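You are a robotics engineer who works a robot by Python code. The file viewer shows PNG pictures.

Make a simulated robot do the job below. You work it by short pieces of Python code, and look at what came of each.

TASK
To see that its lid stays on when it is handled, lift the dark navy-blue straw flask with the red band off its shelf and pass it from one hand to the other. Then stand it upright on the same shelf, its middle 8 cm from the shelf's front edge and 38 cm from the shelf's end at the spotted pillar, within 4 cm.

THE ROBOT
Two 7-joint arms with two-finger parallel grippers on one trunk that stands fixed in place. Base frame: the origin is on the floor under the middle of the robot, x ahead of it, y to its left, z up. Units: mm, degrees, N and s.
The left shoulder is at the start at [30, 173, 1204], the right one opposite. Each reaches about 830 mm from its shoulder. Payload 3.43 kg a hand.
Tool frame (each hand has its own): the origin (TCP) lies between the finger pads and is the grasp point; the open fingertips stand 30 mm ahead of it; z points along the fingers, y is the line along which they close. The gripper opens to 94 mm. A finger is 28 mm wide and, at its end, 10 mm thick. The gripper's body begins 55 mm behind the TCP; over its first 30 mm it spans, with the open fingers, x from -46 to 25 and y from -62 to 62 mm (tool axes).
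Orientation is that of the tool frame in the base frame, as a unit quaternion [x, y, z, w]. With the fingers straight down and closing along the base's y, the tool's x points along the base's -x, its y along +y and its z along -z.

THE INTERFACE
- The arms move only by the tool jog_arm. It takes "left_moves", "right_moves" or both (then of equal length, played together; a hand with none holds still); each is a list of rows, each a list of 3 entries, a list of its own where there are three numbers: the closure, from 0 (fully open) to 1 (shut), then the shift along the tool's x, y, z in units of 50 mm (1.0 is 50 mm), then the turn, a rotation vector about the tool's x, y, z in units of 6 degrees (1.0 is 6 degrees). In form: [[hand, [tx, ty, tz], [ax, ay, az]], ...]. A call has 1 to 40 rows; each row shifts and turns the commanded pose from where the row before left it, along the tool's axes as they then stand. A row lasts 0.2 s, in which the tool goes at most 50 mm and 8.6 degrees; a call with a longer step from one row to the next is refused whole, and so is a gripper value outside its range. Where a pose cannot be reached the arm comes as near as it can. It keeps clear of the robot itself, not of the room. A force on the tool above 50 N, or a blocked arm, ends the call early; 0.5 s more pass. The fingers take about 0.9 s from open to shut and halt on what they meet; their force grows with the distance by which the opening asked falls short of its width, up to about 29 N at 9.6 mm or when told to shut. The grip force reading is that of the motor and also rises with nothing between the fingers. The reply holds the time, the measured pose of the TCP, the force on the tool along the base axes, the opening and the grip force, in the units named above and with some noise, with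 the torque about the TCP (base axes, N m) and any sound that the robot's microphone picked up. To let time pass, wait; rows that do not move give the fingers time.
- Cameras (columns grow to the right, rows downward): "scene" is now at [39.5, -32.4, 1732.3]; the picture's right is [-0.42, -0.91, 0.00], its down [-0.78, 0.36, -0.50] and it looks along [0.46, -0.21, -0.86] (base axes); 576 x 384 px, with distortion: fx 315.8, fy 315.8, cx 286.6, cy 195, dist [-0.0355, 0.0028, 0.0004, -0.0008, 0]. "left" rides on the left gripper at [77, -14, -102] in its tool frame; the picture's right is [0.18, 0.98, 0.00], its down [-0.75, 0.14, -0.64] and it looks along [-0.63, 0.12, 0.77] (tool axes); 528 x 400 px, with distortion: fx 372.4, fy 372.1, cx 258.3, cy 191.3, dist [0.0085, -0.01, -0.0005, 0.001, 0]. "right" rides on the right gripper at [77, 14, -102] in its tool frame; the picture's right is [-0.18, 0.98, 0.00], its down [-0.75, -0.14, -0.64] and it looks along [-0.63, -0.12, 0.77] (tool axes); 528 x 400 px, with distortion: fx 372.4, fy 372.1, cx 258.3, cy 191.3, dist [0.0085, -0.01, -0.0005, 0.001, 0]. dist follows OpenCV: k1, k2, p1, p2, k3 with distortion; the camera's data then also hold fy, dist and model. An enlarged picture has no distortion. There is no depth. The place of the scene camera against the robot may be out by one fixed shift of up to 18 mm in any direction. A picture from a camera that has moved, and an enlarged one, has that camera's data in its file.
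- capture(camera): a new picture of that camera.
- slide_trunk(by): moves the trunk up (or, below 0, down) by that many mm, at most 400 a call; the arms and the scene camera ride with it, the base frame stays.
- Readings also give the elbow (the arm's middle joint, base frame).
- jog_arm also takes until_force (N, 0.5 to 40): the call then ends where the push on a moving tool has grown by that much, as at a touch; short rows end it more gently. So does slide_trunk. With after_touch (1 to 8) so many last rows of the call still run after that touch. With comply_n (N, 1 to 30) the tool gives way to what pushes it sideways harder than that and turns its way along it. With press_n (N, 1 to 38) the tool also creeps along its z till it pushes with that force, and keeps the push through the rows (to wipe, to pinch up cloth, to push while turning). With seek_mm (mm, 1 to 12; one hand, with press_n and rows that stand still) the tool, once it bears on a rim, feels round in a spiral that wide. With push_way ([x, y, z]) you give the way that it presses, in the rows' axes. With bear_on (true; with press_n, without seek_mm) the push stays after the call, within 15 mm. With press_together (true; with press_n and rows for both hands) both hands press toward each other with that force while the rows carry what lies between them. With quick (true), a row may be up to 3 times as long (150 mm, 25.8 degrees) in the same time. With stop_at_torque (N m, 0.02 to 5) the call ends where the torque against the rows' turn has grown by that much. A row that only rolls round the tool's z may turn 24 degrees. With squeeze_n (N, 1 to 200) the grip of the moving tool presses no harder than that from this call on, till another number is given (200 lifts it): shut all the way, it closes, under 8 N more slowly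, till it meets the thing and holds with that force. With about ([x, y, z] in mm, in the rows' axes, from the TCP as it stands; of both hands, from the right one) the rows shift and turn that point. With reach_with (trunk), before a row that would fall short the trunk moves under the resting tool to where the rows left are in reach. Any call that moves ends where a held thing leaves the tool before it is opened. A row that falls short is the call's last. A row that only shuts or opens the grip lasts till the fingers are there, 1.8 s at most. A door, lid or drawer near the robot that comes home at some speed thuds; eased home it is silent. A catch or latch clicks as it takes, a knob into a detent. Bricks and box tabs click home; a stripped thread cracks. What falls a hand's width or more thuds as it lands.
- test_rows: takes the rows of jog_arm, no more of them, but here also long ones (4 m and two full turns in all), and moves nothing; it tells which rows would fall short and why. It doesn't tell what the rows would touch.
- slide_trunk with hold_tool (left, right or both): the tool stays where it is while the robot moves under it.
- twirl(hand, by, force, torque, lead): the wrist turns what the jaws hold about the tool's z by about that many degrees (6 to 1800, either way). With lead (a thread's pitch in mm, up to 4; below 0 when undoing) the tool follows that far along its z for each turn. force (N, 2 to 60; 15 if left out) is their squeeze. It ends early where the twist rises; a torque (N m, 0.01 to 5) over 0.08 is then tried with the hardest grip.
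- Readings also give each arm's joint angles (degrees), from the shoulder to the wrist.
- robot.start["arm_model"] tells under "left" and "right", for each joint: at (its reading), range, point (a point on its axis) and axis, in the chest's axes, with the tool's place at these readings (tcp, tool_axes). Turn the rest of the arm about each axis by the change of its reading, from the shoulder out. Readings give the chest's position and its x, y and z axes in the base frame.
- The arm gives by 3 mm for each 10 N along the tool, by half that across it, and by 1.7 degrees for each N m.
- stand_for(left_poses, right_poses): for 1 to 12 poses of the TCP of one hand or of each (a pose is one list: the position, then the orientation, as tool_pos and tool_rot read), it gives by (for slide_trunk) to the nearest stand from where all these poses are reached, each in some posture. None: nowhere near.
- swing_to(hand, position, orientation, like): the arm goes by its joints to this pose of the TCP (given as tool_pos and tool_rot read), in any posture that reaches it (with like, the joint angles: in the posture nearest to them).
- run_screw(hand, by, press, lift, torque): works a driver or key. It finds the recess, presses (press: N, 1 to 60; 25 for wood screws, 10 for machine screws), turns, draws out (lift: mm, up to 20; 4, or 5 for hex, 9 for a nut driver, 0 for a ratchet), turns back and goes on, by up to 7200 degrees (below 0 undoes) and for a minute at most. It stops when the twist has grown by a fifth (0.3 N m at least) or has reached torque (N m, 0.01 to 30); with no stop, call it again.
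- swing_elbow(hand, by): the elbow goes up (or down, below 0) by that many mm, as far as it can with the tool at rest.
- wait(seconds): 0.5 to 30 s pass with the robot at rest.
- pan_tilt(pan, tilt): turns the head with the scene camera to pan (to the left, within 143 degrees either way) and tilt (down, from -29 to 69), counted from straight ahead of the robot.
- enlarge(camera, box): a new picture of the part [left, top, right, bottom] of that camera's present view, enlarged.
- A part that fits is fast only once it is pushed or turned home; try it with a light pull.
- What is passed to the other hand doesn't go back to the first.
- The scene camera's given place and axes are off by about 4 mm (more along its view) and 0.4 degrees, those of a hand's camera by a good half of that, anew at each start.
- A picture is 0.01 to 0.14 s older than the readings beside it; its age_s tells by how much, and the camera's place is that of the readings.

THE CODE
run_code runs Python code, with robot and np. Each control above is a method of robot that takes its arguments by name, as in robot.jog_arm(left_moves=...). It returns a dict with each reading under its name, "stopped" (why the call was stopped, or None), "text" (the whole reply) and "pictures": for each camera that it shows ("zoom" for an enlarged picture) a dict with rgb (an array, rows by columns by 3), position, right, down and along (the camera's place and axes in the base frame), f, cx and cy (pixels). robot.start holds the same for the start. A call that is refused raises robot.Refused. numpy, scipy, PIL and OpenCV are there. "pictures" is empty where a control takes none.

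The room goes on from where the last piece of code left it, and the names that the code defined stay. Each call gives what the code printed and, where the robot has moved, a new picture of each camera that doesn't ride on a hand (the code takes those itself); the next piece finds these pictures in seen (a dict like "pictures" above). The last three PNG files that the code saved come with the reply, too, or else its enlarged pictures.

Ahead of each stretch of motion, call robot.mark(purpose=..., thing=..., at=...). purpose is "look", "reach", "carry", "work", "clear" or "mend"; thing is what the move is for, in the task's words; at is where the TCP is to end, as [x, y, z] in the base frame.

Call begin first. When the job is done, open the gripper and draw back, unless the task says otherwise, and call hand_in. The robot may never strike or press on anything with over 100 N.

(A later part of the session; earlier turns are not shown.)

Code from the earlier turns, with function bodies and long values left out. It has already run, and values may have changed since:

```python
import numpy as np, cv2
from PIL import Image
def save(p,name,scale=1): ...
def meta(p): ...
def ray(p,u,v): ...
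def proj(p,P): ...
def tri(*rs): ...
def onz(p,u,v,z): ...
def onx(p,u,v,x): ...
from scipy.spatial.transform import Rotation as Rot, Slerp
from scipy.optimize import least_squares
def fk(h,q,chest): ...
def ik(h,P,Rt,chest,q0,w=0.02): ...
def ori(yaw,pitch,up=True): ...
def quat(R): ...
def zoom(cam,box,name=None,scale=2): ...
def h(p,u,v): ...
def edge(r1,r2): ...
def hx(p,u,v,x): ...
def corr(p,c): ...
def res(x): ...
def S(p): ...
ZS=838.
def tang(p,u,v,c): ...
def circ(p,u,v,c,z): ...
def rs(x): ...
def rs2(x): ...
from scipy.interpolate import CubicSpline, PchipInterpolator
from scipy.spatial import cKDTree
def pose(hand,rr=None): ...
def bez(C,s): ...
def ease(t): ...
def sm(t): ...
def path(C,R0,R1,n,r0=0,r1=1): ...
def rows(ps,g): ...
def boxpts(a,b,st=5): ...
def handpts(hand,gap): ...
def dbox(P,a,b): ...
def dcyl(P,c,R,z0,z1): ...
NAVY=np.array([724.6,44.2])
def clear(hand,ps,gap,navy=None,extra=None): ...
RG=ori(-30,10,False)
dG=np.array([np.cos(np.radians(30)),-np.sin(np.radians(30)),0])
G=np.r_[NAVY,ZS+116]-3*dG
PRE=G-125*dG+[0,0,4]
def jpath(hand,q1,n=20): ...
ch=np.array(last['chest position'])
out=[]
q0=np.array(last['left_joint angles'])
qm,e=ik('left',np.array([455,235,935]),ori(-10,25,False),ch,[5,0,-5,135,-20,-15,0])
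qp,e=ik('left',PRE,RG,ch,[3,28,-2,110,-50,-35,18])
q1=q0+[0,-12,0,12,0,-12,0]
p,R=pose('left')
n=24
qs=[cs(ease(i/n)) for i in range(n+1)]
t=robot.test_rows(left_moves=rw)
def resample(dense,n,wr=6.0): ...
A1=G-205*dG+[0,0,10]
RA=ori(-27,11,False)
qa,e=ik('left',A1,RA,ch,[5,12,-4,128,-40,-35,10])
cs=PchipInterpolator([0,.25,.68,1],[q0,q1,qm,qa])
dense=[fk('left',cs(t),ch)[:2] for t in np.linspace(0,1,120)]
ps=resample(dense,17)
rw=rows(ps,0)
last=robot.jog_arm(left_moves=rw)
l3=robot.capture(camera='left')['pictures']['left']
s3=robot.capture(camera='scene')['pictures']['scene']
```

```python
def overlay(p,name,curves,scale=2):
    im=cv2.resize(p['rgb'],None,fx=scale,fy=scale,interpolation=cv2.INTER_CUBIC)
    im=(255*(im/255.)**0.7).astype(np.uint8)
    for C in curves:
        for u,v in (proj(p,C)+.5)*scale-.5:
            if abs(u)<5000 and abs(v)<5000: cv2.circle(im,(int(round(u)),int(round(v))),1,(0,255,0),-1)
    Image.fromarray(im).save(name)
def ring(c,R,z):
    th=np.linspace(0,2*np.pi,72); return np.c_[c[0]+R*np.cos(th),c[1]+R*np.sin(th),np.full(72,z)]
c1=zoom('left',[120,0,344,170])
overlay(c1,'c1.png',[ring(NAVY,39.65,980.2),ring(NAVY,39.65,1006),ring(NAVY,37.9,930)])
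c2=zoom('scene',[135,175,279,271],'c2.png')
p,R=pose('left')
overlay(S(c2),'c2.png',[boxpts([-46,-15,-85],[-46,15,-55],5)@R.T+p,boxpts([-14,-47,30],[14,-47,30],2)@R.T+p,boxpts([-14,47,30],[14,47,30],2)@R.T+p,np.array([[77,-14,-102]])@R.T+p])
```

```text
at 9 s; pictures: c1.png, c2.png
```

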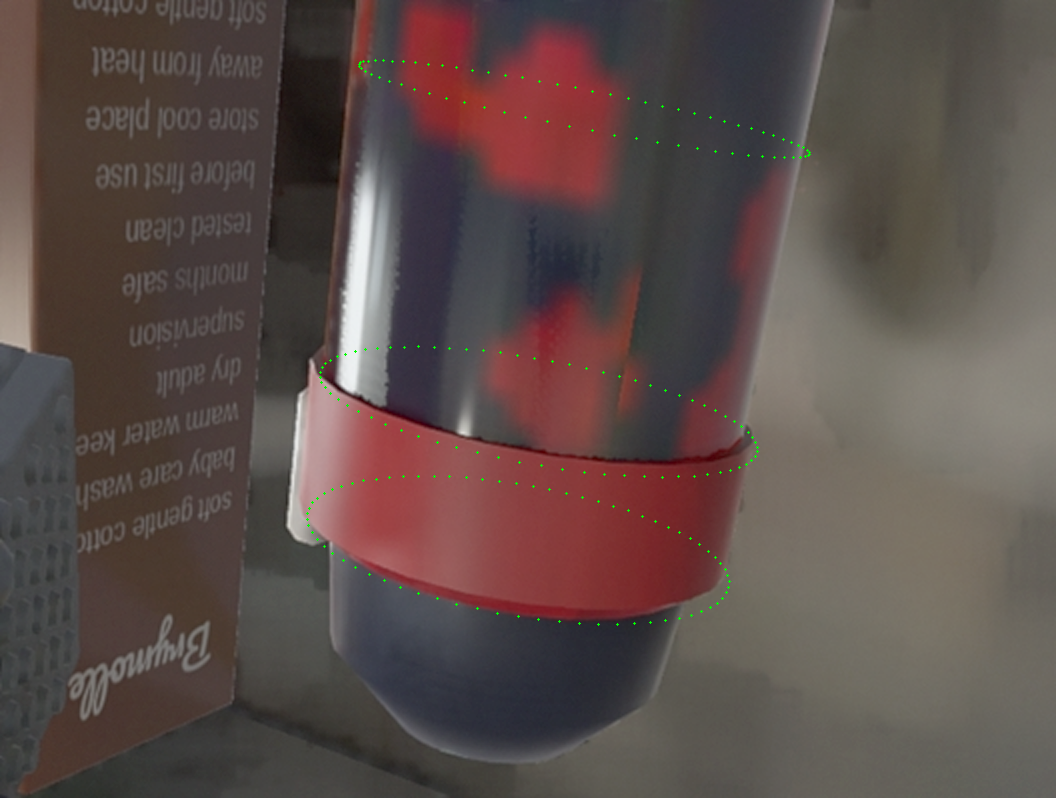

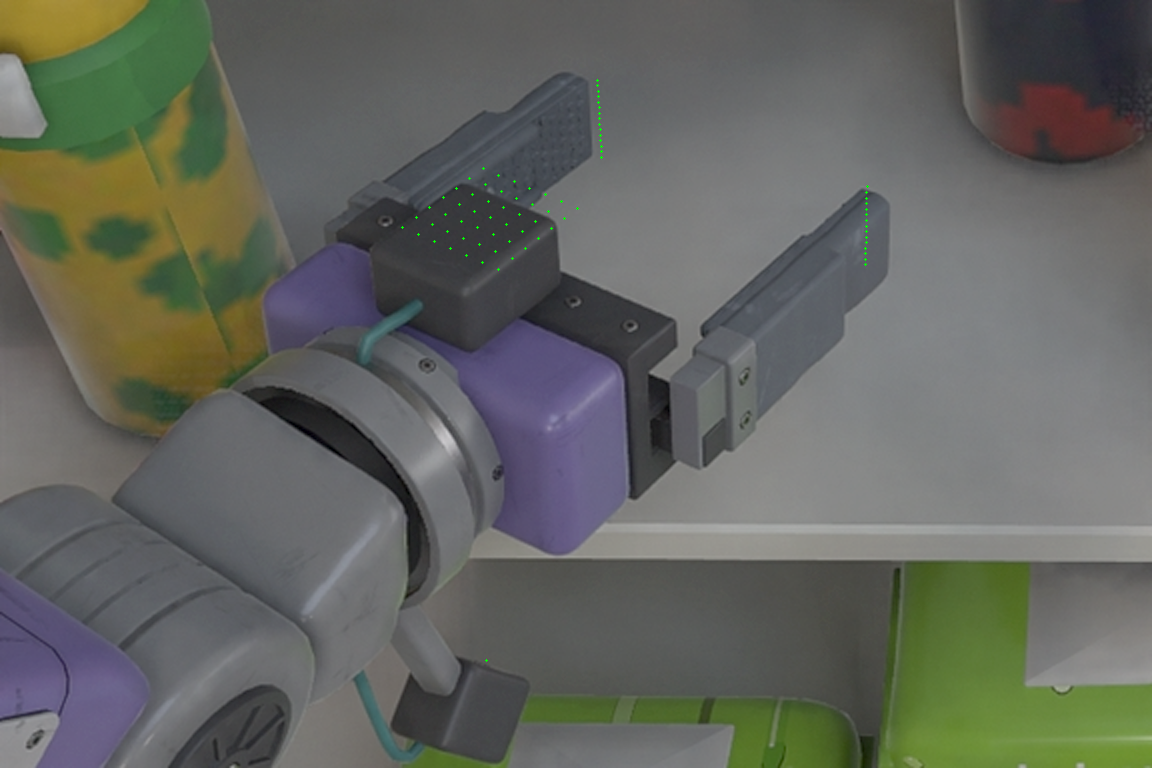

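```python
NAVY=np.array([724.0,42.9]); G=np.r_[NAVY,953]-3*dG
p,R=pose('left')
ps=path([p,G-110*dG+[0,0,2],G],R,RG,11,0,0.55)
print(clear('left',ps,94,NAVY))
robot.mark(purpose='reach',thing='dark navy-blue straw flask with the red band',at=G.tolist())
last=robot.jog_arm(left_moves=rows(ps,0))
def rep():
    print('stopped',last['stopped'],'t',last['time'])
    for s in ('left','right'):
        p,R=pose(s); z=R[:,2]
        print(s,p,'yaw %.1f pitch %.1f roll %.1f'%(np.degrees(np.arctan2(z[1],z[0])),-np.degrees(np.arcsin(z[2])),np.degrees(np.arcsin(R[2,1]))),'F',last[s+'_wrist_force'],'M',last[s+'_moment'],'gap',last[s+'_finger_gap'],'grip',last[s+'_gripper_force'],last[s+'_joint angles'])
    print([l for l in last['text'].split('\n') if not l.startswith(('left_','right_','chest axes','time','head'))])
rep(); print(G)
l4=robot.capture(camera='left')['pictures']['left']; save(l4,'l4.png',2)
c3=zoom('scene',[190,125,340,225],'c3.png')
```

```text
{'shelf': 27, 'upper': 111, 'pink': 39, 'yellow': 81, 'box': 49, 'navy': 9}
stopped None t 11.7
left [720.   49.2 957.1] yaw -29.9 pitch 9.9 roll -0.4 F [-1.1, 0.1, 0.6] M [0.0, -0.01, -0.02] gap 93.8 grip 0.1 [-4.1, 45.5, 1.4, 80.3, -52.4, -23.7, 24.0]
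right [ 409.5 -125.9  882.3] yaw 0.0 pitch 90.0 roll 0.0 F [0.6, -0.1, 0.7] M [0.02, 0.01, 0.0] gap 93.9 grip 0.0 [-17.6, 19.1, -3.1, 109.1, -21.6, 58.9, 27.0]
["left joints allow a turn about the tool's z of: [300.0, -360.0]", 'trunk travel left (down, up): [-41.0, 369.0]', 'chest position: [0.7, 0.4, 923.3]']
[721.4  44.4 953. ]
at 12 s; pictures: scene, l4.png, c3.png
```

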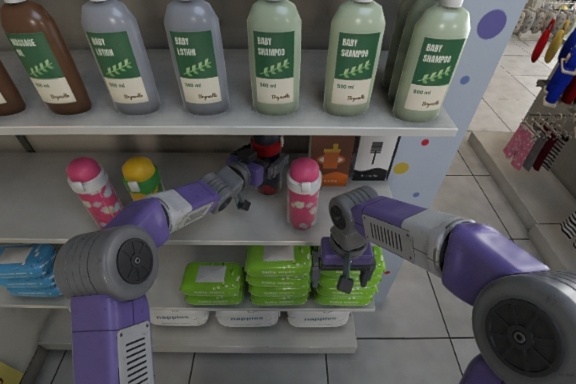

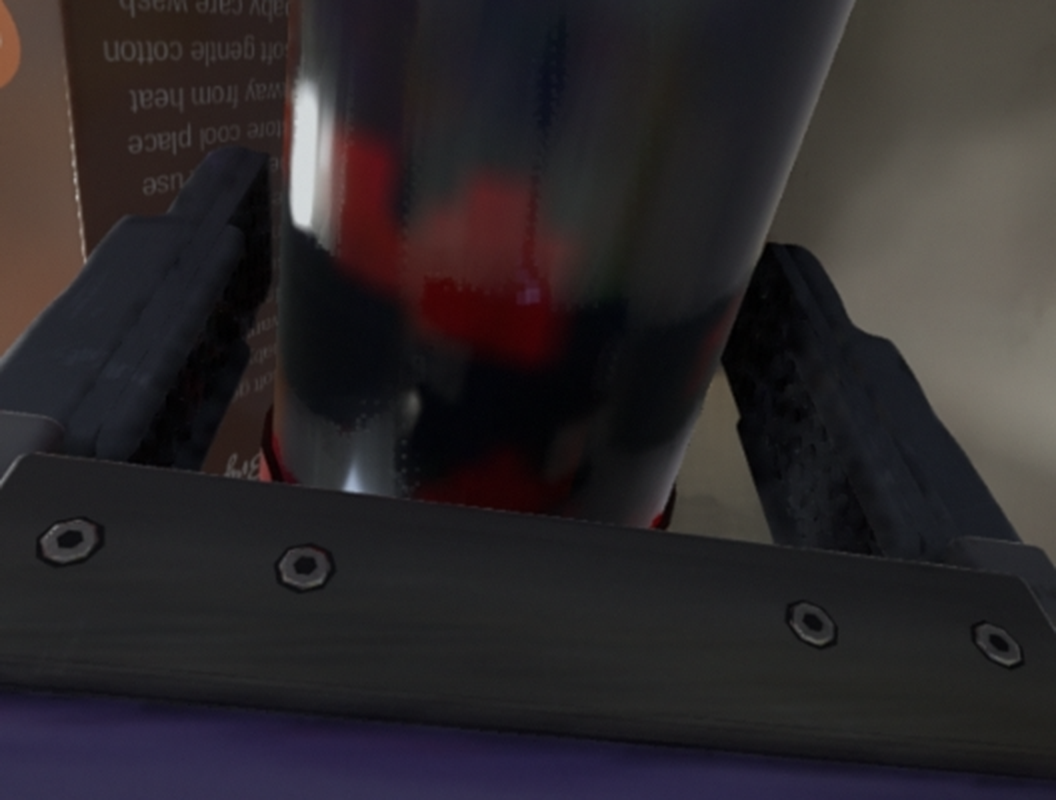

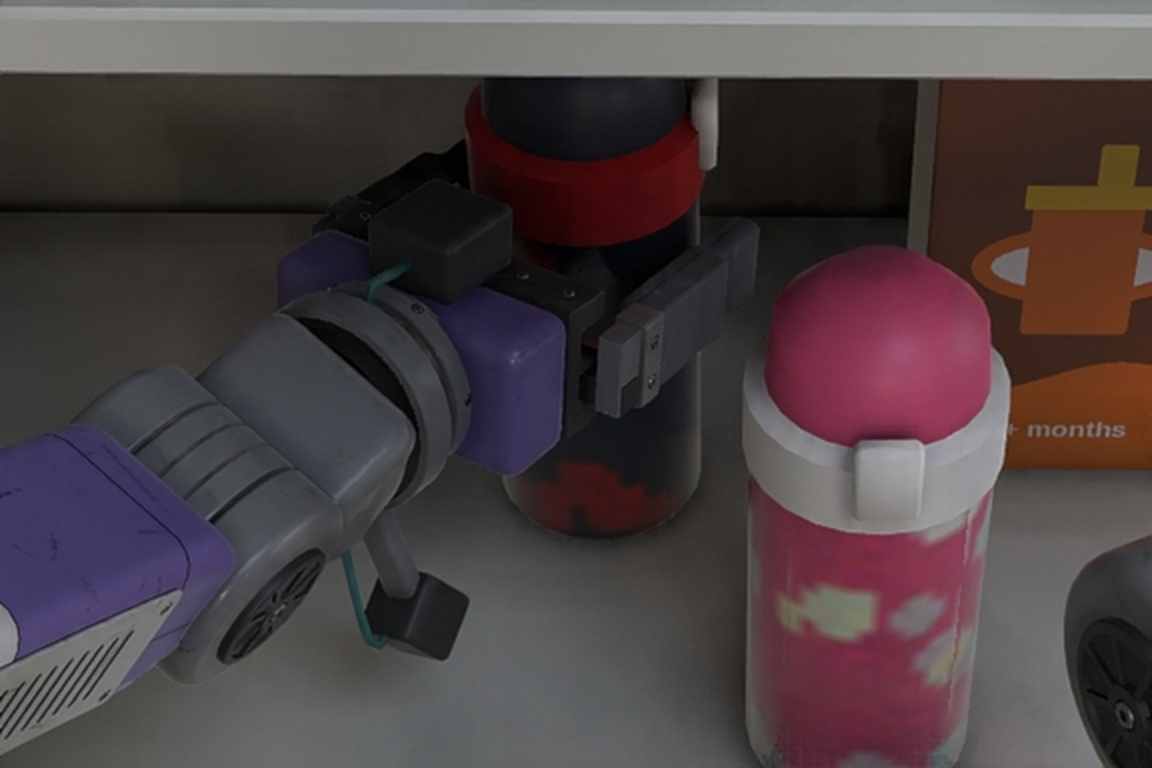

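```python
def fitc(pic,pix,R,c0):
    f=least_squares(lambda c:[abs(tang(pic,u,v,c))-R for u,v in pix],c0); return f.x,f.fun
pix=[(289,10),(284,150),(274,390),(852,5),(775,230),(675,478)]
p,R=pose('left')
for Rr in (37,37.9):
    c,e=fitc(l4,pix,Rr,NAVY); print(c,e,R.T@(np.r_[c,p[2]]-p))
overlay(l4,'l4.png',[ring(c,39.65,978),ring(c,37.9,957),boxpts([-14,-47,30],[14,-47,30],2)@R.T+p,boxpts([-14,47,30],[14,47,30],2)@R.T+p])
```

```text
[722.5  45.7] [-0.2 -0.1  0.3 -0.2  0.7 -0.5] [-0.7 -1.8  3.8]
[725.1  44.5] [-0.2 -0.1  0.3 -0.2  0.7 -0.5] [-1.2 -1.5  6.7]
at 12 s; pictures: l4.png
```

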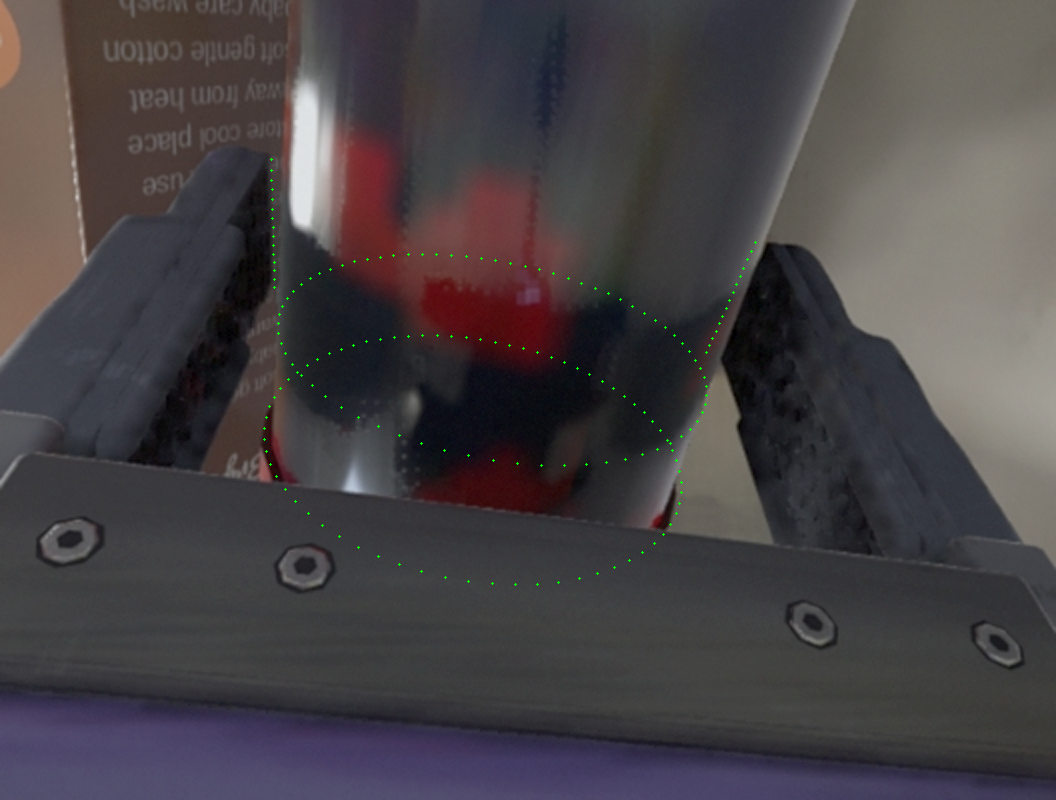

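```python
def compose(P,rw):
    p,R=P[0].copy(),P[1].copy()
    for g,t,a in rw:
        p=p+R@np.array(t)*50; R=R@Rot.from_rotvec(np.radians(np.array(a)*6)).as_matrix()
    return p,R
CMD={'left':compose((A1,RA),rows(ps,0)),'right':pose('right')}
print(CMD['left'][0])
def jog(L=None,Rr=None,**k):
    global last
    if L is not None: k['left_moves']=L
    if Rr is not None: k['right_moves']=Rr
    last=robot.jog_arm(**k)
    for s,rw in (('left',L),('right',Rr)):
        if rw is not None: CMD[s]=compose(CMD[s],rw) if last['stopped'] is None else pose(s)
    rep()
Z=[0,0,0]
robot.mark(purpose='reach',thing='dark navy-blue straw flask with the red band',at=[720,47,956])
jog(L=[[0.15,[1.0/50,-2.2/50,1.0/50],Z],[1,Z,Z]])
c4=zoom('scene',[190,125,340,225],'c4.png')
l5=robot.capture(camera='left')['pictures']['left']; save(l5,'l5.png',2)
```

```text
[720.5  47.9 956.5]
stopped None t 12.9
left [719.2  48.1 955. ] yaw -29.9 pitch 9.9 roll -0.2 F [1.0, 0.0, 2.0] M [0.02, 0.0, 0.02] gap 78.5 grip 28.8 [-4.3, 45.6, 1.3, 80.2, -51.8, -23.9, 23.5]
right [ 409.4 -125.8  882.3] yaw 0.0 pitch 90.0 roll 0.0 F [0.1, 0.5, -0.4] M [-0.01, -0.01, -0.01] gap 93.9 grip 0.1 [-17.6, 19.1, -3.1, 109.1, -21.6, 58.9, 27.0]
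["left joints allow a turn about the tool's z of: [300.0, -360.0]", 'trunk travel left (down, up): [-41.0, 369.0]', 'chest position: [0.7, 0.5, 923.4]']
at 13 s; pictures: scene, c4.png, l5.png
```

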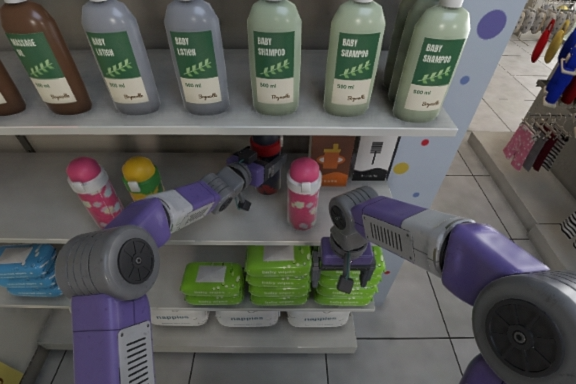

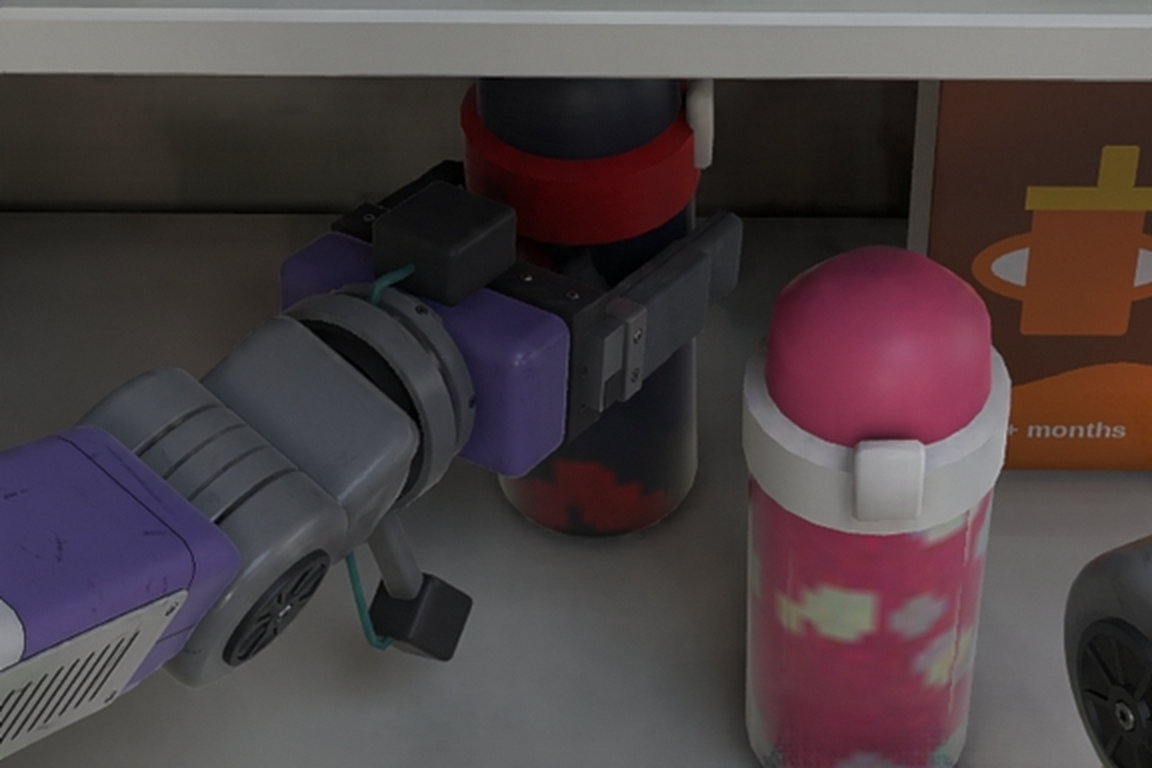

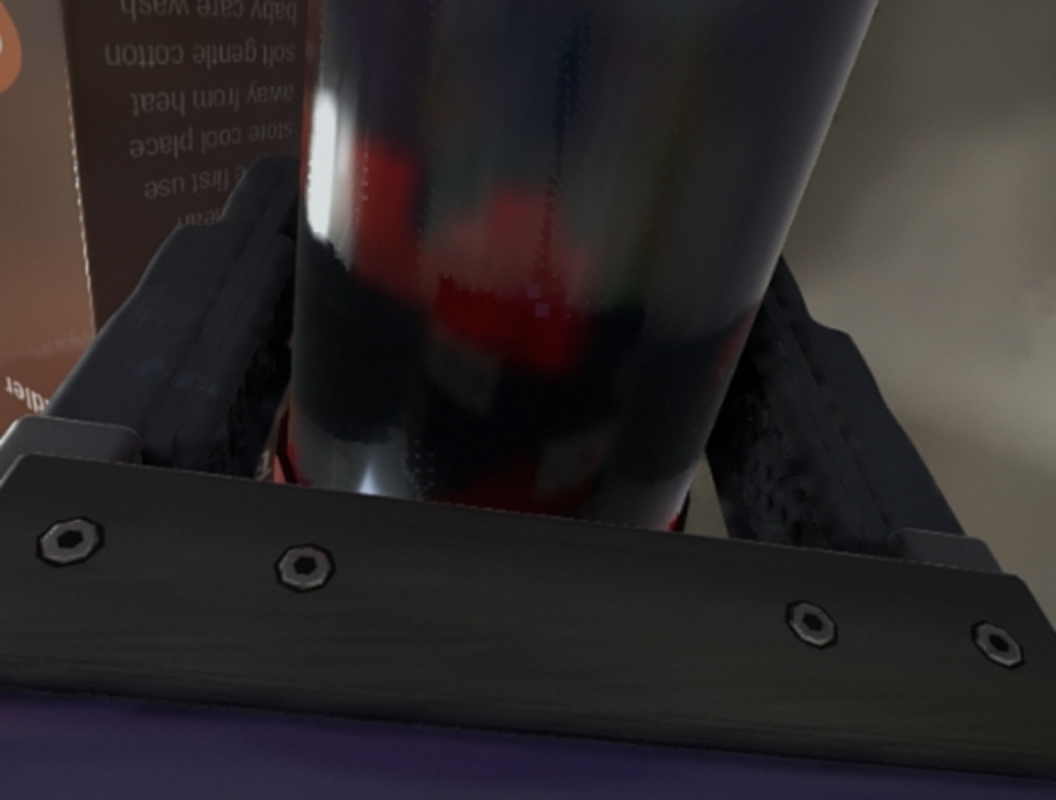

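```python
pL,RL=pose('left')
FL=(RL.T@(np.r_[pL[:2]+6*dG[:2],ZS]-pL), RL.T)   # flask base in the left tool frame
def flaskpts(F):
    P=np.vstack([ring([0,0],40 if z<170 else 32,z) for z in range(0,211,7)]); return P@F[1].T+F[0]
HC=np.array([450.,60.]); ZB=ZS+32
def dirv(y): return np.array([np.cos(np.radians(y)),np.sin(np.radians(y)),0])
YL,YR,PR,HR=-75,70,8,50
RHL=Rot.from_euler('z',YL+30,degrees=True).as_matrix()@CMD['left'][1]
PHL=np.r_[HC,ZB+117]-6*dirv(YL)
RHR=ori(YR,PR,False); PHR=np.r_[HC,ZB+HR]-5*dirv(YR); PRR=PHR-105*dirv(YR)
ch=np.array(last['chest position'])
qL,e=ik('left',PHL,RHL,ch,[2,12,-4,128,-70,-45,25]); print(qL,e)
qR0=np.array(last['right_joint angles'])
qRp,e=ik('right',PRR,RHR,ch,[-15,15,-3,135,-60,-50,20]); print(qRp,e)
qR,e=ik('right',PHR,RHR,ch,qRp); print(qR,e)
RPL=ori(10,PR,False); PPL=np.array([611,70,ZS+HR])-5*dirv(10)
print(ik('right',PPL,RPL,ch,qR), clear('right',[(PPL,RPL)],94))
n=22
p0,R0=CMD['left']
psL=path([p0,p0+[0,0,42],p0-60*dG+[0,0,36],p0-190*dG+[0,0,32],PHL+[35,45,0],PHL],R0,RHL,n,0.35,1)
print('L',clear('left',psL[1:],79),clear('left',psL[1:],79,extra=flaskpts(FL)))
print(np.array([a for a,b in psL]))
dense=jpath('right',qRp,60); print(clear('right',dense,94)); print(np.array([a for a,b in dense[::6]]))
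def hh(a,b,gl,gr,fl=None):
    A=handpts('left',gl)
    if fl is not None: A=np.vstack([A,flaskpts(fl)])
    return round(cKDTree(A@a[1].T+a[0]).query(handpts('right',gr)@b[1].T+b[0])[0].min(),1)
print('hand-hand',hh((PHL,RHL),(PHR,RHR),94,94))
```

```text
[   1.8   16.6   -6.5  116.3 -105.5  -65.6   47.3] 0.008265664860783787
[ -2.4  20.6 -12.7 131.7 -90.4 -64.6  24.2] 0.005716612786076189
[-12.3  29.6  -6.  124.8 -74.9 -56.   21.4] 0.003144142794120258
(array([-37.7,  50.8, -13.5, 106.4,  24.5, -53.4, -20. ]), np.float64(0.022004118862205494)) {'shelf': 26, 'upper': 202, 'pink': 12, 'yellow': 153, 'box': 115}
L {'shelf': 33, 'upper': 86, 'pink': 39, 'yellow': 79, 'box': 57} {'shelf': 4, 'upper': 68, 'pink': 39, 'yellow': 79, 'box': 57}
[[720.1  45.6 955.3]
 [719.9  45.7 959.3]
 [718.9  46.3 964.2]
 [716.7  47.6 969.4]
 [712.5  49.9 974.5]
 [705.9  53.6 979. ]
 [696.5  58.6 982.7]
 [683.9  65.  985.5]
 [668.3  72.4 987.5]
 [649.9  80.4 988.6]
 [629.2  88.4 989.1]
 [607.   95.5 989.1]
 [584.1 101.2 988.8]
 [561.4 104.8 988.5]
 [539.7 106.  988.1]
 [519.9 104.7 987.7]
 [502.3 101.2 987.4]
 [487.2  95.9 987.2]
 [474.8  89.5 987.1]
 [465.   82.6 987. ]
 [457.5  75.9 987. ]
 [452.1  70.2 987. ]
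 [448.4  65.8 987. ]]
{'shelf': 0, 'upper': 78, 'pink': 15, 'yellow': 319, 'box': 138}
[[ 412.2 -123.8  882.2]
 [ 447.5 -136.   869.6]
 [ 478.2 -142.8  863.4]
 [ 502.6 -143.   862.1]
 [ 518.9 -136.5  864.5]
 [ 525.9 -124.   869.2]
 [ 522.6 -107.1  875.7]
 [ 508.8  -88.   883.7]
 [ 484.9  -69.2  893.3]
 [ 452.1  -53.5  905.2]
 [ 412.4  -43.4  920. ]]
hand-hand 4.5
at 13 s; pictures: none, as the robot has not moved
```

```python
_old=handpts
def handpts(hand,gap):
    P=_old(hand,gap); m=(P[:,0]<-25.5)&(P[:,2]>-109)
    return np.vstack([P[~m],boxpts([-46,-19,-100],[-25,19,-60],5)])
PR,HR=7,46
RHR=ori(YR,PR,False); PHR=np.r_[HC,ZB+HR]-5*dirv(YR); PRR=PHR-110*dirv(YR)
print('hand-hand',hh((PHL,RHL),(PHR,RHR),94,94),hh((PHL,RHL),(PHR,RHR),79,94))
qRp,e=ik('right',PRR,RHR,ch,[-10,15,-8,135,-80,-50,20]); print(qRp,e)
q2,e=ik('right',np.array([440,-105,905]),ori(42,26,False),ch,[-12,14,-5,138,-60,-25,20]); print(q2,e)
q1=np.array([-14,13,-4,128,-32,12,25.])
csR=PchipInterpolator([0,.36,.66,1],[qR0,q1,q2,qRp])
dense=[fk('right',csR(t),ch)[:2] for t in np.linspace(0,1,120)]
psR=resample(dense,n); psR[0]=CMD['right']; psR[-1]=(PRR,RHR)
print(clear('right',psR,94))
q=qR0.copy(); ql=np.array(last['left_joint angles'])
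for a,b in zip(psL,psR):
    q,e=ik('right',b[0],b[1],ch,q,0.3); ql,el=ik('left',a[0],a[1],ch,ql,0.1); print(b[0],q,round(e,1),hh(a,b,79,94,FL),ql)
rwL,rwR=rows(psL,1),rows(psR,0)
for rw in (rwL,rwR): print(max(np.linalg.norm(x[1]) for x in rw),max(np.linalg.norm(x[2]) for x in rw))
print(robot.test_rows(left_moves=rwL,right_moves=rwR)['text'])
```

```text
hand-hand 16.1 15.9
[ -0.3  21.4 -11.9 132.  -90.6 -66.   22.7] 0.003331905908096554
[ -4.4   8.  -10.7 138.5 -70.1 -32.1  23.4] 0.004272144884639821
{'shelf': 31, 'upper': 80, 'pink': 75, 'yellow': 343, 'box': 209}
[ 409.5 -125.9  882.3] [-17.5  18.6  -3.2 109.7 -21.6  58.8  26.9] 0.0 192.5 [ -4.8  45.6   1.   80.5 -51.1 -23.9  22.9]
[ 413.4 -120.1  878. ] [-17.4  18.7  -2.9 110.6 -21.7  55.8  26.9] 0.1 189.2 [ -4.8  45.2   1.3  80.4 -51.6 -23.4  23.4]
[ 415.4 -116.   872.8] [-17.2  18.1  -2.8 112.7 -22.1  51.6  26.8] 0.2 189.0 [ -4.7  44.7   1.6  80.5 -52.2 -22.9  24. ]
[ 418.7 -112.1  867.4] [-16.8  17.4  -2.7 115.2 -22.8  46.3  26.6] 0.2 188.9 [ -4.7  43.8   1.8  81.  -52.6 -22.5  24.4]
[ 423.4 -108.9  862.7] [-16.4  16.5  -2.8 117.8 -23.9  40.1  26.3] 0.2 188.1 [ -4.6  42.6   1.9  82.1 -52.8 -22.4  24.5]
[ 429.3 -106.2  859.5] [-16.   15.6  -3.1 120.6 -25.5  33.3  25.9] 0.3 186.3 [ -4.5  41.    1.8  84.  -52.5 -22.8  24.3]
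[ 436.  -103.7  858.6] [-15.5  14.7  -3.5 123.3 -27.4  26.   25.5] 0.3 183.2 [ -4.4  39.    1.4  86.7 -51.8 -23.5  23.6]
[ 442.9 -101.   860.6] [-15.   13.8  -4.1 125.9 -29.4  18.5  24.9] 0.3 174.9 [ -4.3  36.5   0.8  90.3 -50.8 -24.7  22.5]
[449.5 -97.7 865.6] [-14.5  12.9  -4.8 128.3 -31.3  10.8  23.9] 0.3 166.0 [ -3.8  33.6   0.5  94.4 -50.8 -26.2  21.9]
[ 455.1 -100.4  871. ] [-13.4  11.9  -5.6 130.6 -33.8   3.3  21.5] 0.3 168.5 [ -1.9  30.7   1.2  98.4 -54.6 -28.2  23.9]
[ 457.9 -106.3  876.1] [-10.1  10.8  -4.9 132.9 -37.8  -3.9  19. ] 0.7 170.3 [  0.4  27.7   1.8 102.4 -60.  -30.7  27. ]
[ 457.2 -111.4  881.3] [ -5.8   9.8  -3.5 135.1 -45.5 -10.7  19.4] 1.4 164.3 [  2.5  24.8   1.9 106.  -66.3 -33.8  30.7]
[ 453.1 -113.5  887. ] [ -2.4   9.   -3.2 136.8 -54.6 -17.4  20.9] 1.2 159.7 [  4.4  22.2   1.6 109.2 -72.6 -37.5  34.3]
[ 446.8 -111.9  893.8] [  0.    8.3  -3.6 138.  -62.6 -23.9  22. ] 0.8 153.8 [  6.   19.9   1.1 111.9 -78.7 -41.4  37.5]
[ 440.8 -106.4  902.9] [  1.7   7.9  -4.  138.5 -68.7 -30.1  22.5] 0.5 144.1 [  7.2  18.1   0.5 113.9 -84.3 -45.4  40.1]
[436.1 -97.8 913.1] [  2.7   8.1  -4.1 138.5 -73.2 -35.9  22.6] 0.3 129.7 [  8.1  16.8   0.  115.4 -89.2 -49.3  42.1]
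[429.9 -88.5 919.5] [  3.7   9.   -4.2 138.2 -77.3 -41.5  22.7] 0.3 114.0 [  8.7  15.9  -0.3 116.4 -93.5 -52.7  43.7]
[423.2 -79.4 922.5] [  4.7  10.5  -4.2 137.7 -81.  -46.6  22.6] 0.2 100.3 [  9.   15.5  -0.4 116.9 -97.1 -55.7  44.9]
[417.2 -70.9 923.1] [  5.5  12.4  -4.1 137.  -84.3 -51.2  22.6] 0.2 88.4 [   9.    15.4   -0.3  117.1 -100.1  -58.3   45.8]
[412.7 -63.5 922.1] [  6.2  14.6  -4.  135.9 -87.  -55.2  22.6] 0.2 78.5 [   8.8   15.6   -0.1  117.  -102.6  -60.4   46.5]
[410.2 -57.2 920.2] [  6.8  16.9  -3.7 134.7 -89.1 -58.5  22.6] 0.2 70.4 [   8.6   15.9    0.1  116.8 -104.5  -62.    47.1]
[409.8 -52.  918. ] [  7.2  19.1  -3.4 133.3 -90.7 -61.1  22.7] 0.1 63.1 [   8.3   16.3    0.4  116.5 -105.9  -63.1   47.6]
[410.7 -48.1 916. ] [  7.5  21.   -3.1 132.  -91.7 -62.9  22.7] 0.1 55.8 [   8.    16.6    0.6  116.3 -106.8  -63.8   47.8]
0.47185342833476884 0.6928711784083672
0.2825156822489841 1.152267740231269
every row is in reach
at 13 s; pictures: scene
```

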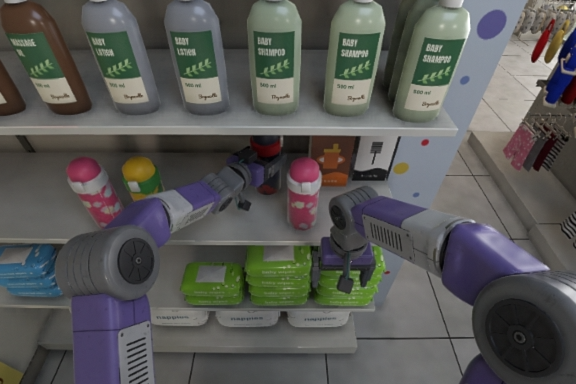

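```python
robot.mark(purpose='carry',thing='dark navy-blue straw flask with the red band',at=PHL.tolist())
jog(L=rwL[:4],Rr=rwR[:4])
l6=robot.capture(camera='left')['pictures']['left']
def redc(p):
    a=p['rgb'][40:215,150:320].astype(float); m=(a[...,0]>1.5*a[...,1])&(a[...,0]>35); return np.argwhere(m).mean(0)
sh=redc(l6)-redc(l5); print('pattern shift px',sh)
if last['stopped'] is None and abs(last['left_wrist_force'][2])<10 and last['left_finger_gap']>72 and np.abs(sh).max()<10:
    jog(L=rwL[4:],Rr=rwR[4:])
l7=robot.capture(camera='left')['pictures']['left']; save(l7,'l7.png',2)
r7=robot.capture(camera='right')['pictures']['right']; save(r7,'r7.png',2)
c5=zoom('scene',[150,140,390,300],'c5.png')
```

```text
stopped None t 14.2
left [713.9  49.6 972.1] yaw -29.8 pitch 9.9 roll -0.3 F [0.0, 0.5, -1.8] M [0.0, 0.03, 0.03] gap 78.5 grip 28.8 [-4.5, 43.1, 2.0, 81.6, -52.6, -22.4, 24.4]
right [ 424.6 -108.7  861.9] yaw 29.3 pitch 77.2 roll 5.6 F [1.2, 0.2, 0.0] M [-0.07, 0.07, 0.01] gap 93.9 grip 0.0 [-16.3, 16.9, -2.7, 117.3, -23.8, 40.4, 26.0]
["left joints allow a turn about the tool's z of: [300.0, -360.0]", "right joints allow a turn about the tool's z of: [220.0, -230.0]", 'trunk travel left (down, up): [-41.0, 369.0]', 'chest position: [1.2, 0.5, 923.4]']
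pattern shift px [-0.8 -0.5]
stopped None t 18.2
left [448.5  65.  986.3] yaw -75.1 pitch 9.7 roll -0.2 F [0.6, 0.1, -1.2] M [0.01, 0.0, 0.01] gap 78.5 grip 28.7 [10.7, 17.1, 3.7, 115.9, -107.3, -63.3, 48.1]
right [411.5 -45.9 916.4] yaw 69.9 pitch 7.0 roll 0.0 F [0.0, 0.0, 0.5] M [-0.01, 0.0, 0.03] gap 93.9 grip 0.2 [13.7, 21.3, 4.5, 131.8, -92.1, -60.1, 22.8]
["left joints allow a turn about the tool's z of: [220.0, -120.0]", "right joints allow a turn about the tool's z of: [150.0, -190.0]", 'trunk travel left (down, up): [-41.0, 369.0]', 'chest position: [0.8, 0.6, 923.4]']
at 18 s; pictures: scene, l7.png, r7.png, c5.png
```

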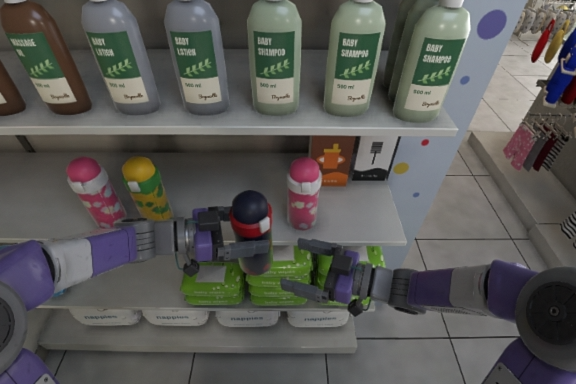

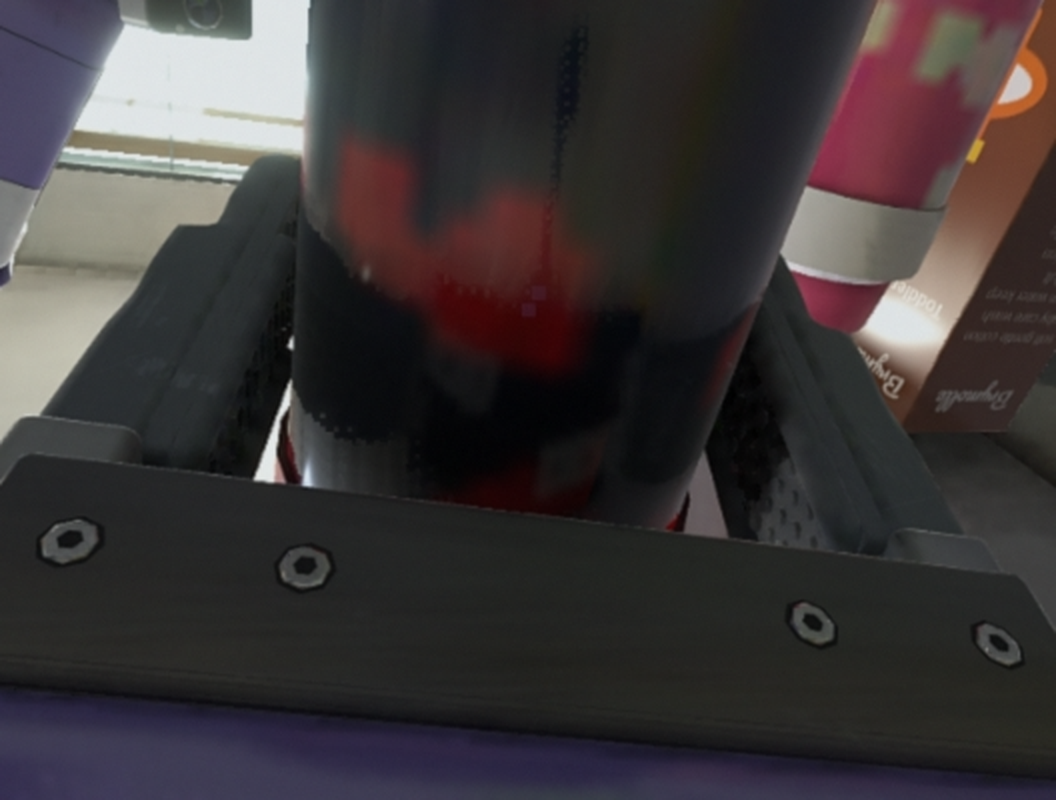

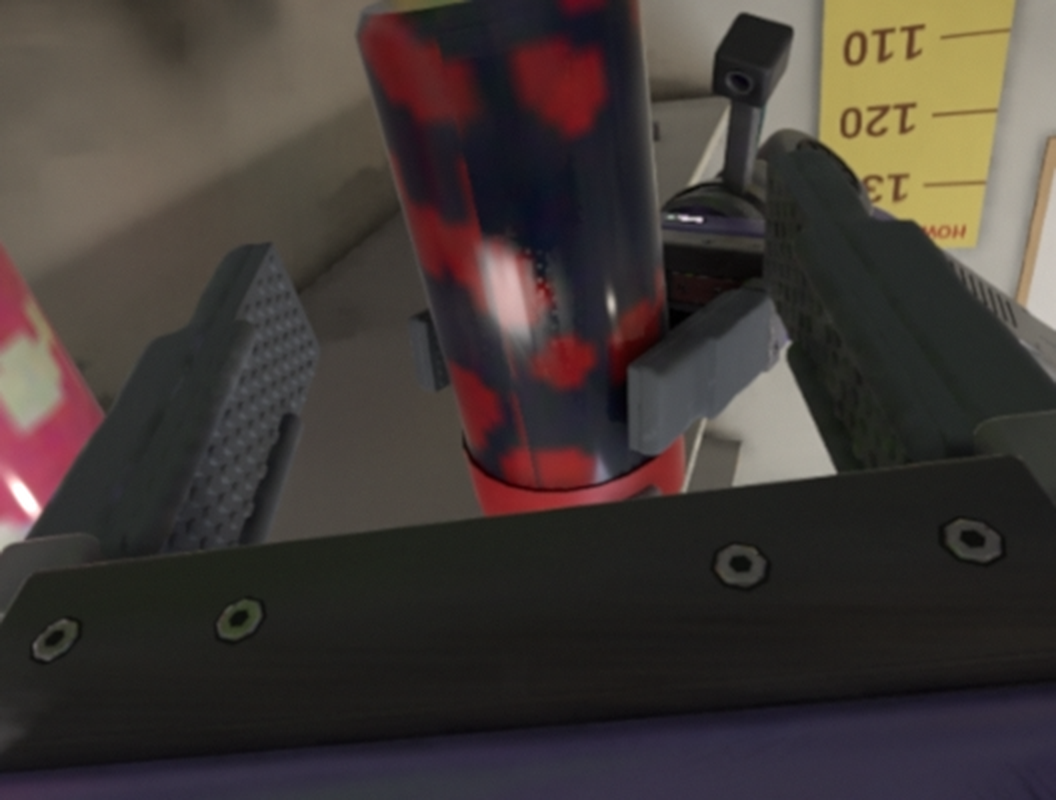

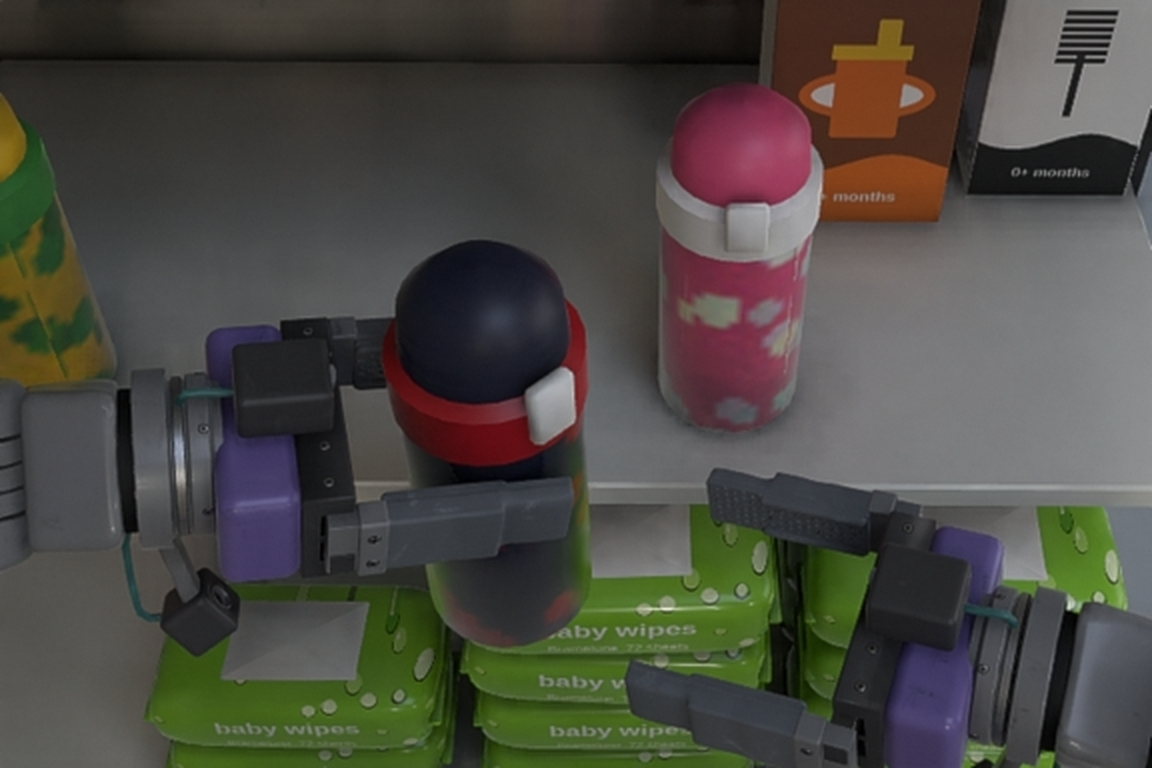

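```python
p,R=pose('right')
pix=[(359,45),(403,205),(458,420),(638,10),(655,170),(666,300)]
for Rr in (37.5,38,38.5):
    c,e=fitc(r7,pix,Rr,HC); print(c,e,R.T@(np.r_[c,p[2]]-p))
c,e=fitc(r7,pix,37.9,HC)
overlay(r7,'r7.png',[ring(c,37.9,ZB),ring(c,39.6,ZB+140),boxpts([-14,-47,30],[14,-47,30],2)@R.T+p,boxpts([-14,47,30],[14,47,30],2)@R.T+p])
overlay(S(c5),'c5.png',[ring(c,37.9,ZB),ring(c,39.6,ZB+140),ring(c,39.6,ZB+166)])
print(CMD['right'][0],p)
```

```text
[449.6  55.3] [-0.6 -0.5  1.1 -0.6  0.3  0.2] [-13.2  -1.1 107.4]
[450.8  58. ] [-0.6 -0.5  1.1 -0.6  0.3  0.2] [-13.5  -1.3 110.3]
[452.   60.7] [-0.6 -0.5  1.1 -0.6  0.3  0.3] [-13.9  -1.5 113.2]
[410.7 -48.1 916. ] [411.5 -45.9 916.4]
at 18 s; pictures: r7.png, c5.png
```

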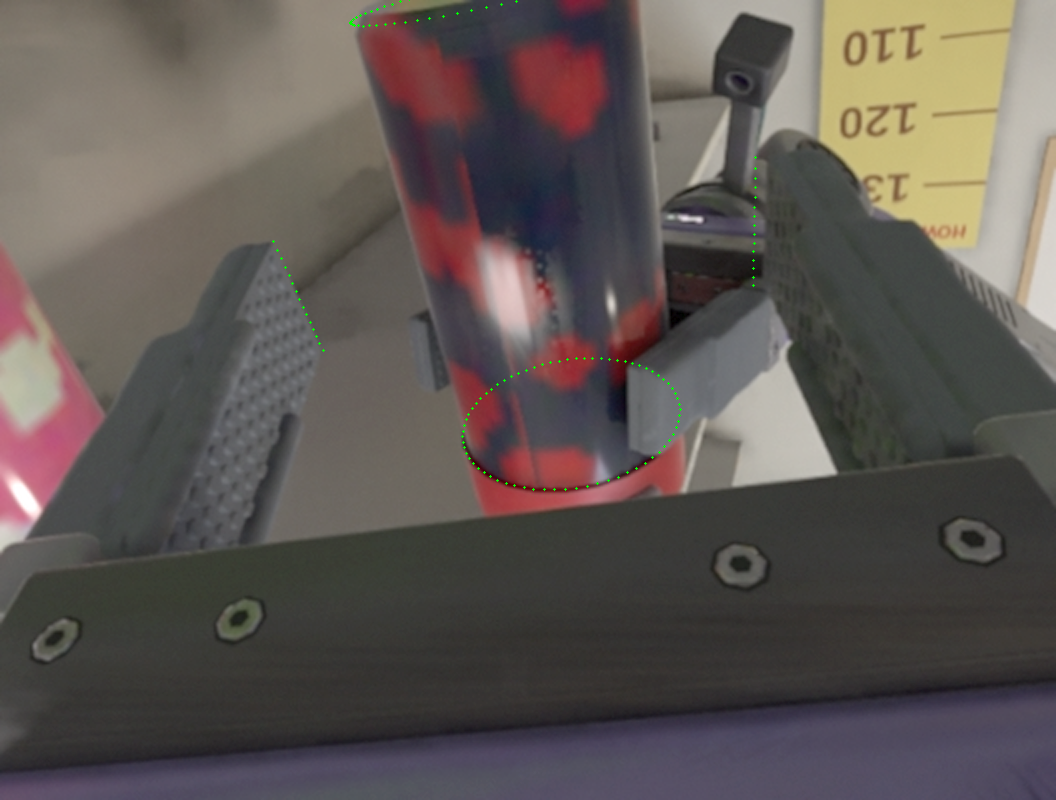

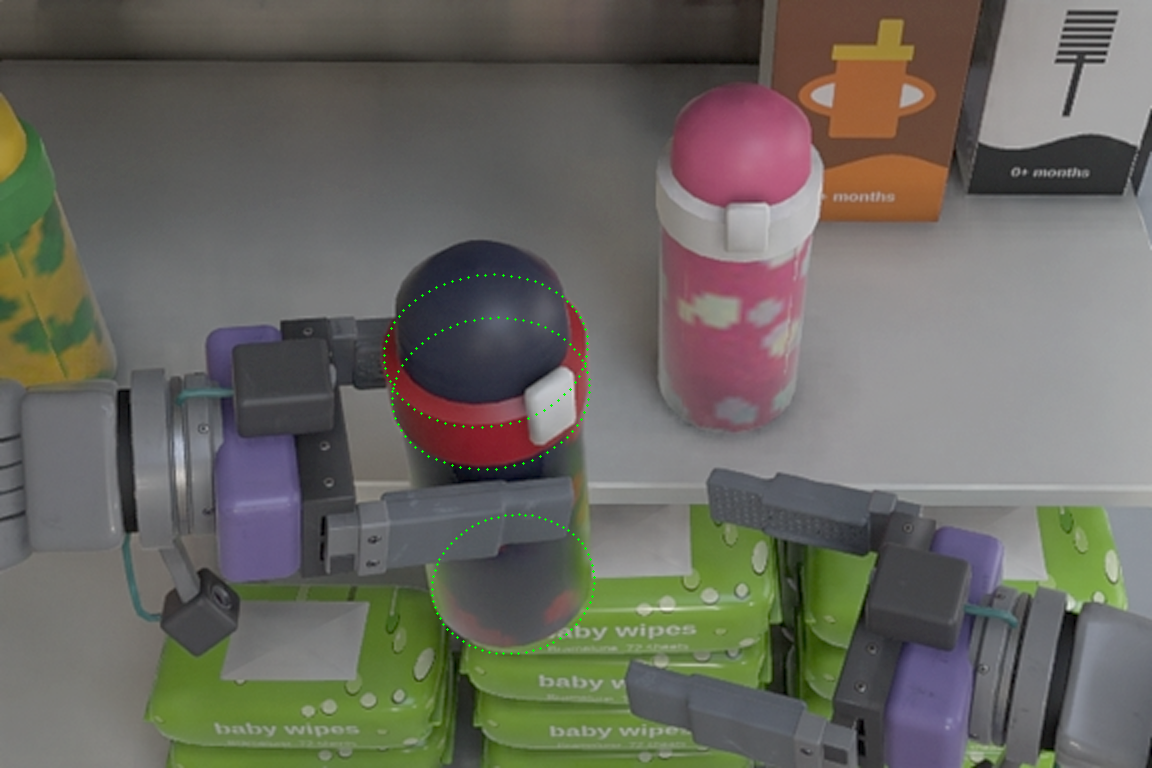

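```python
T=np.array([451.5,58.6,916])-5*dirv(YR)
p,R=pose('right'); c0,C0=CMD['right']
ps=path([c0,c0+T-p],C0,C0,8)
robot.mark(purpose='reach',thing='dark navy-blue straw flask with the red band',at=T.tolist())
jog(Rr=rows(ps,0))
r8=robot.capture(camera='right')['pictures']['right']
p,R=pose('right')
overlay(r8,'r8.png',[ring(p[:2]+5*dirv(YR)[:2],37.9,z) for z in (880,905,930)])
c6=zoom('scene',[180,180,360,300],'c6.png')
```

```text
stopped None t 20.1
left [448.8  65.3 986.2] yaw -75.0 pitch 9.6 roll -0.2 F [-0.2, 0.5, -2.3] M [-0.02, -0.01, -0.01] gap 78.5 grip 29.2 [10.7, 17.1, 3.7, 116.0, -107.2, -63.2, 47.9]
right [450.7  53.8 915.2] yaw 69.9 pitch 7.0 roll 0.0 F [0.0, 0.4, 0.2] M [-0.03, 0.0, 0.02] gap 93.9 grip 0.1 [1.5, 31.2, 9.4, 124.5, -76.0, -50.7, 17.6]
["right joints allow a turn about the tool's z of: [160.0, -190.0]", 'trunk travel left (down, up): [-41.0, 369.0]', 'chest position: [0.1, -0.5, 924.5]']
at 20 s; pictures: scene, r8.png, c6.png
```

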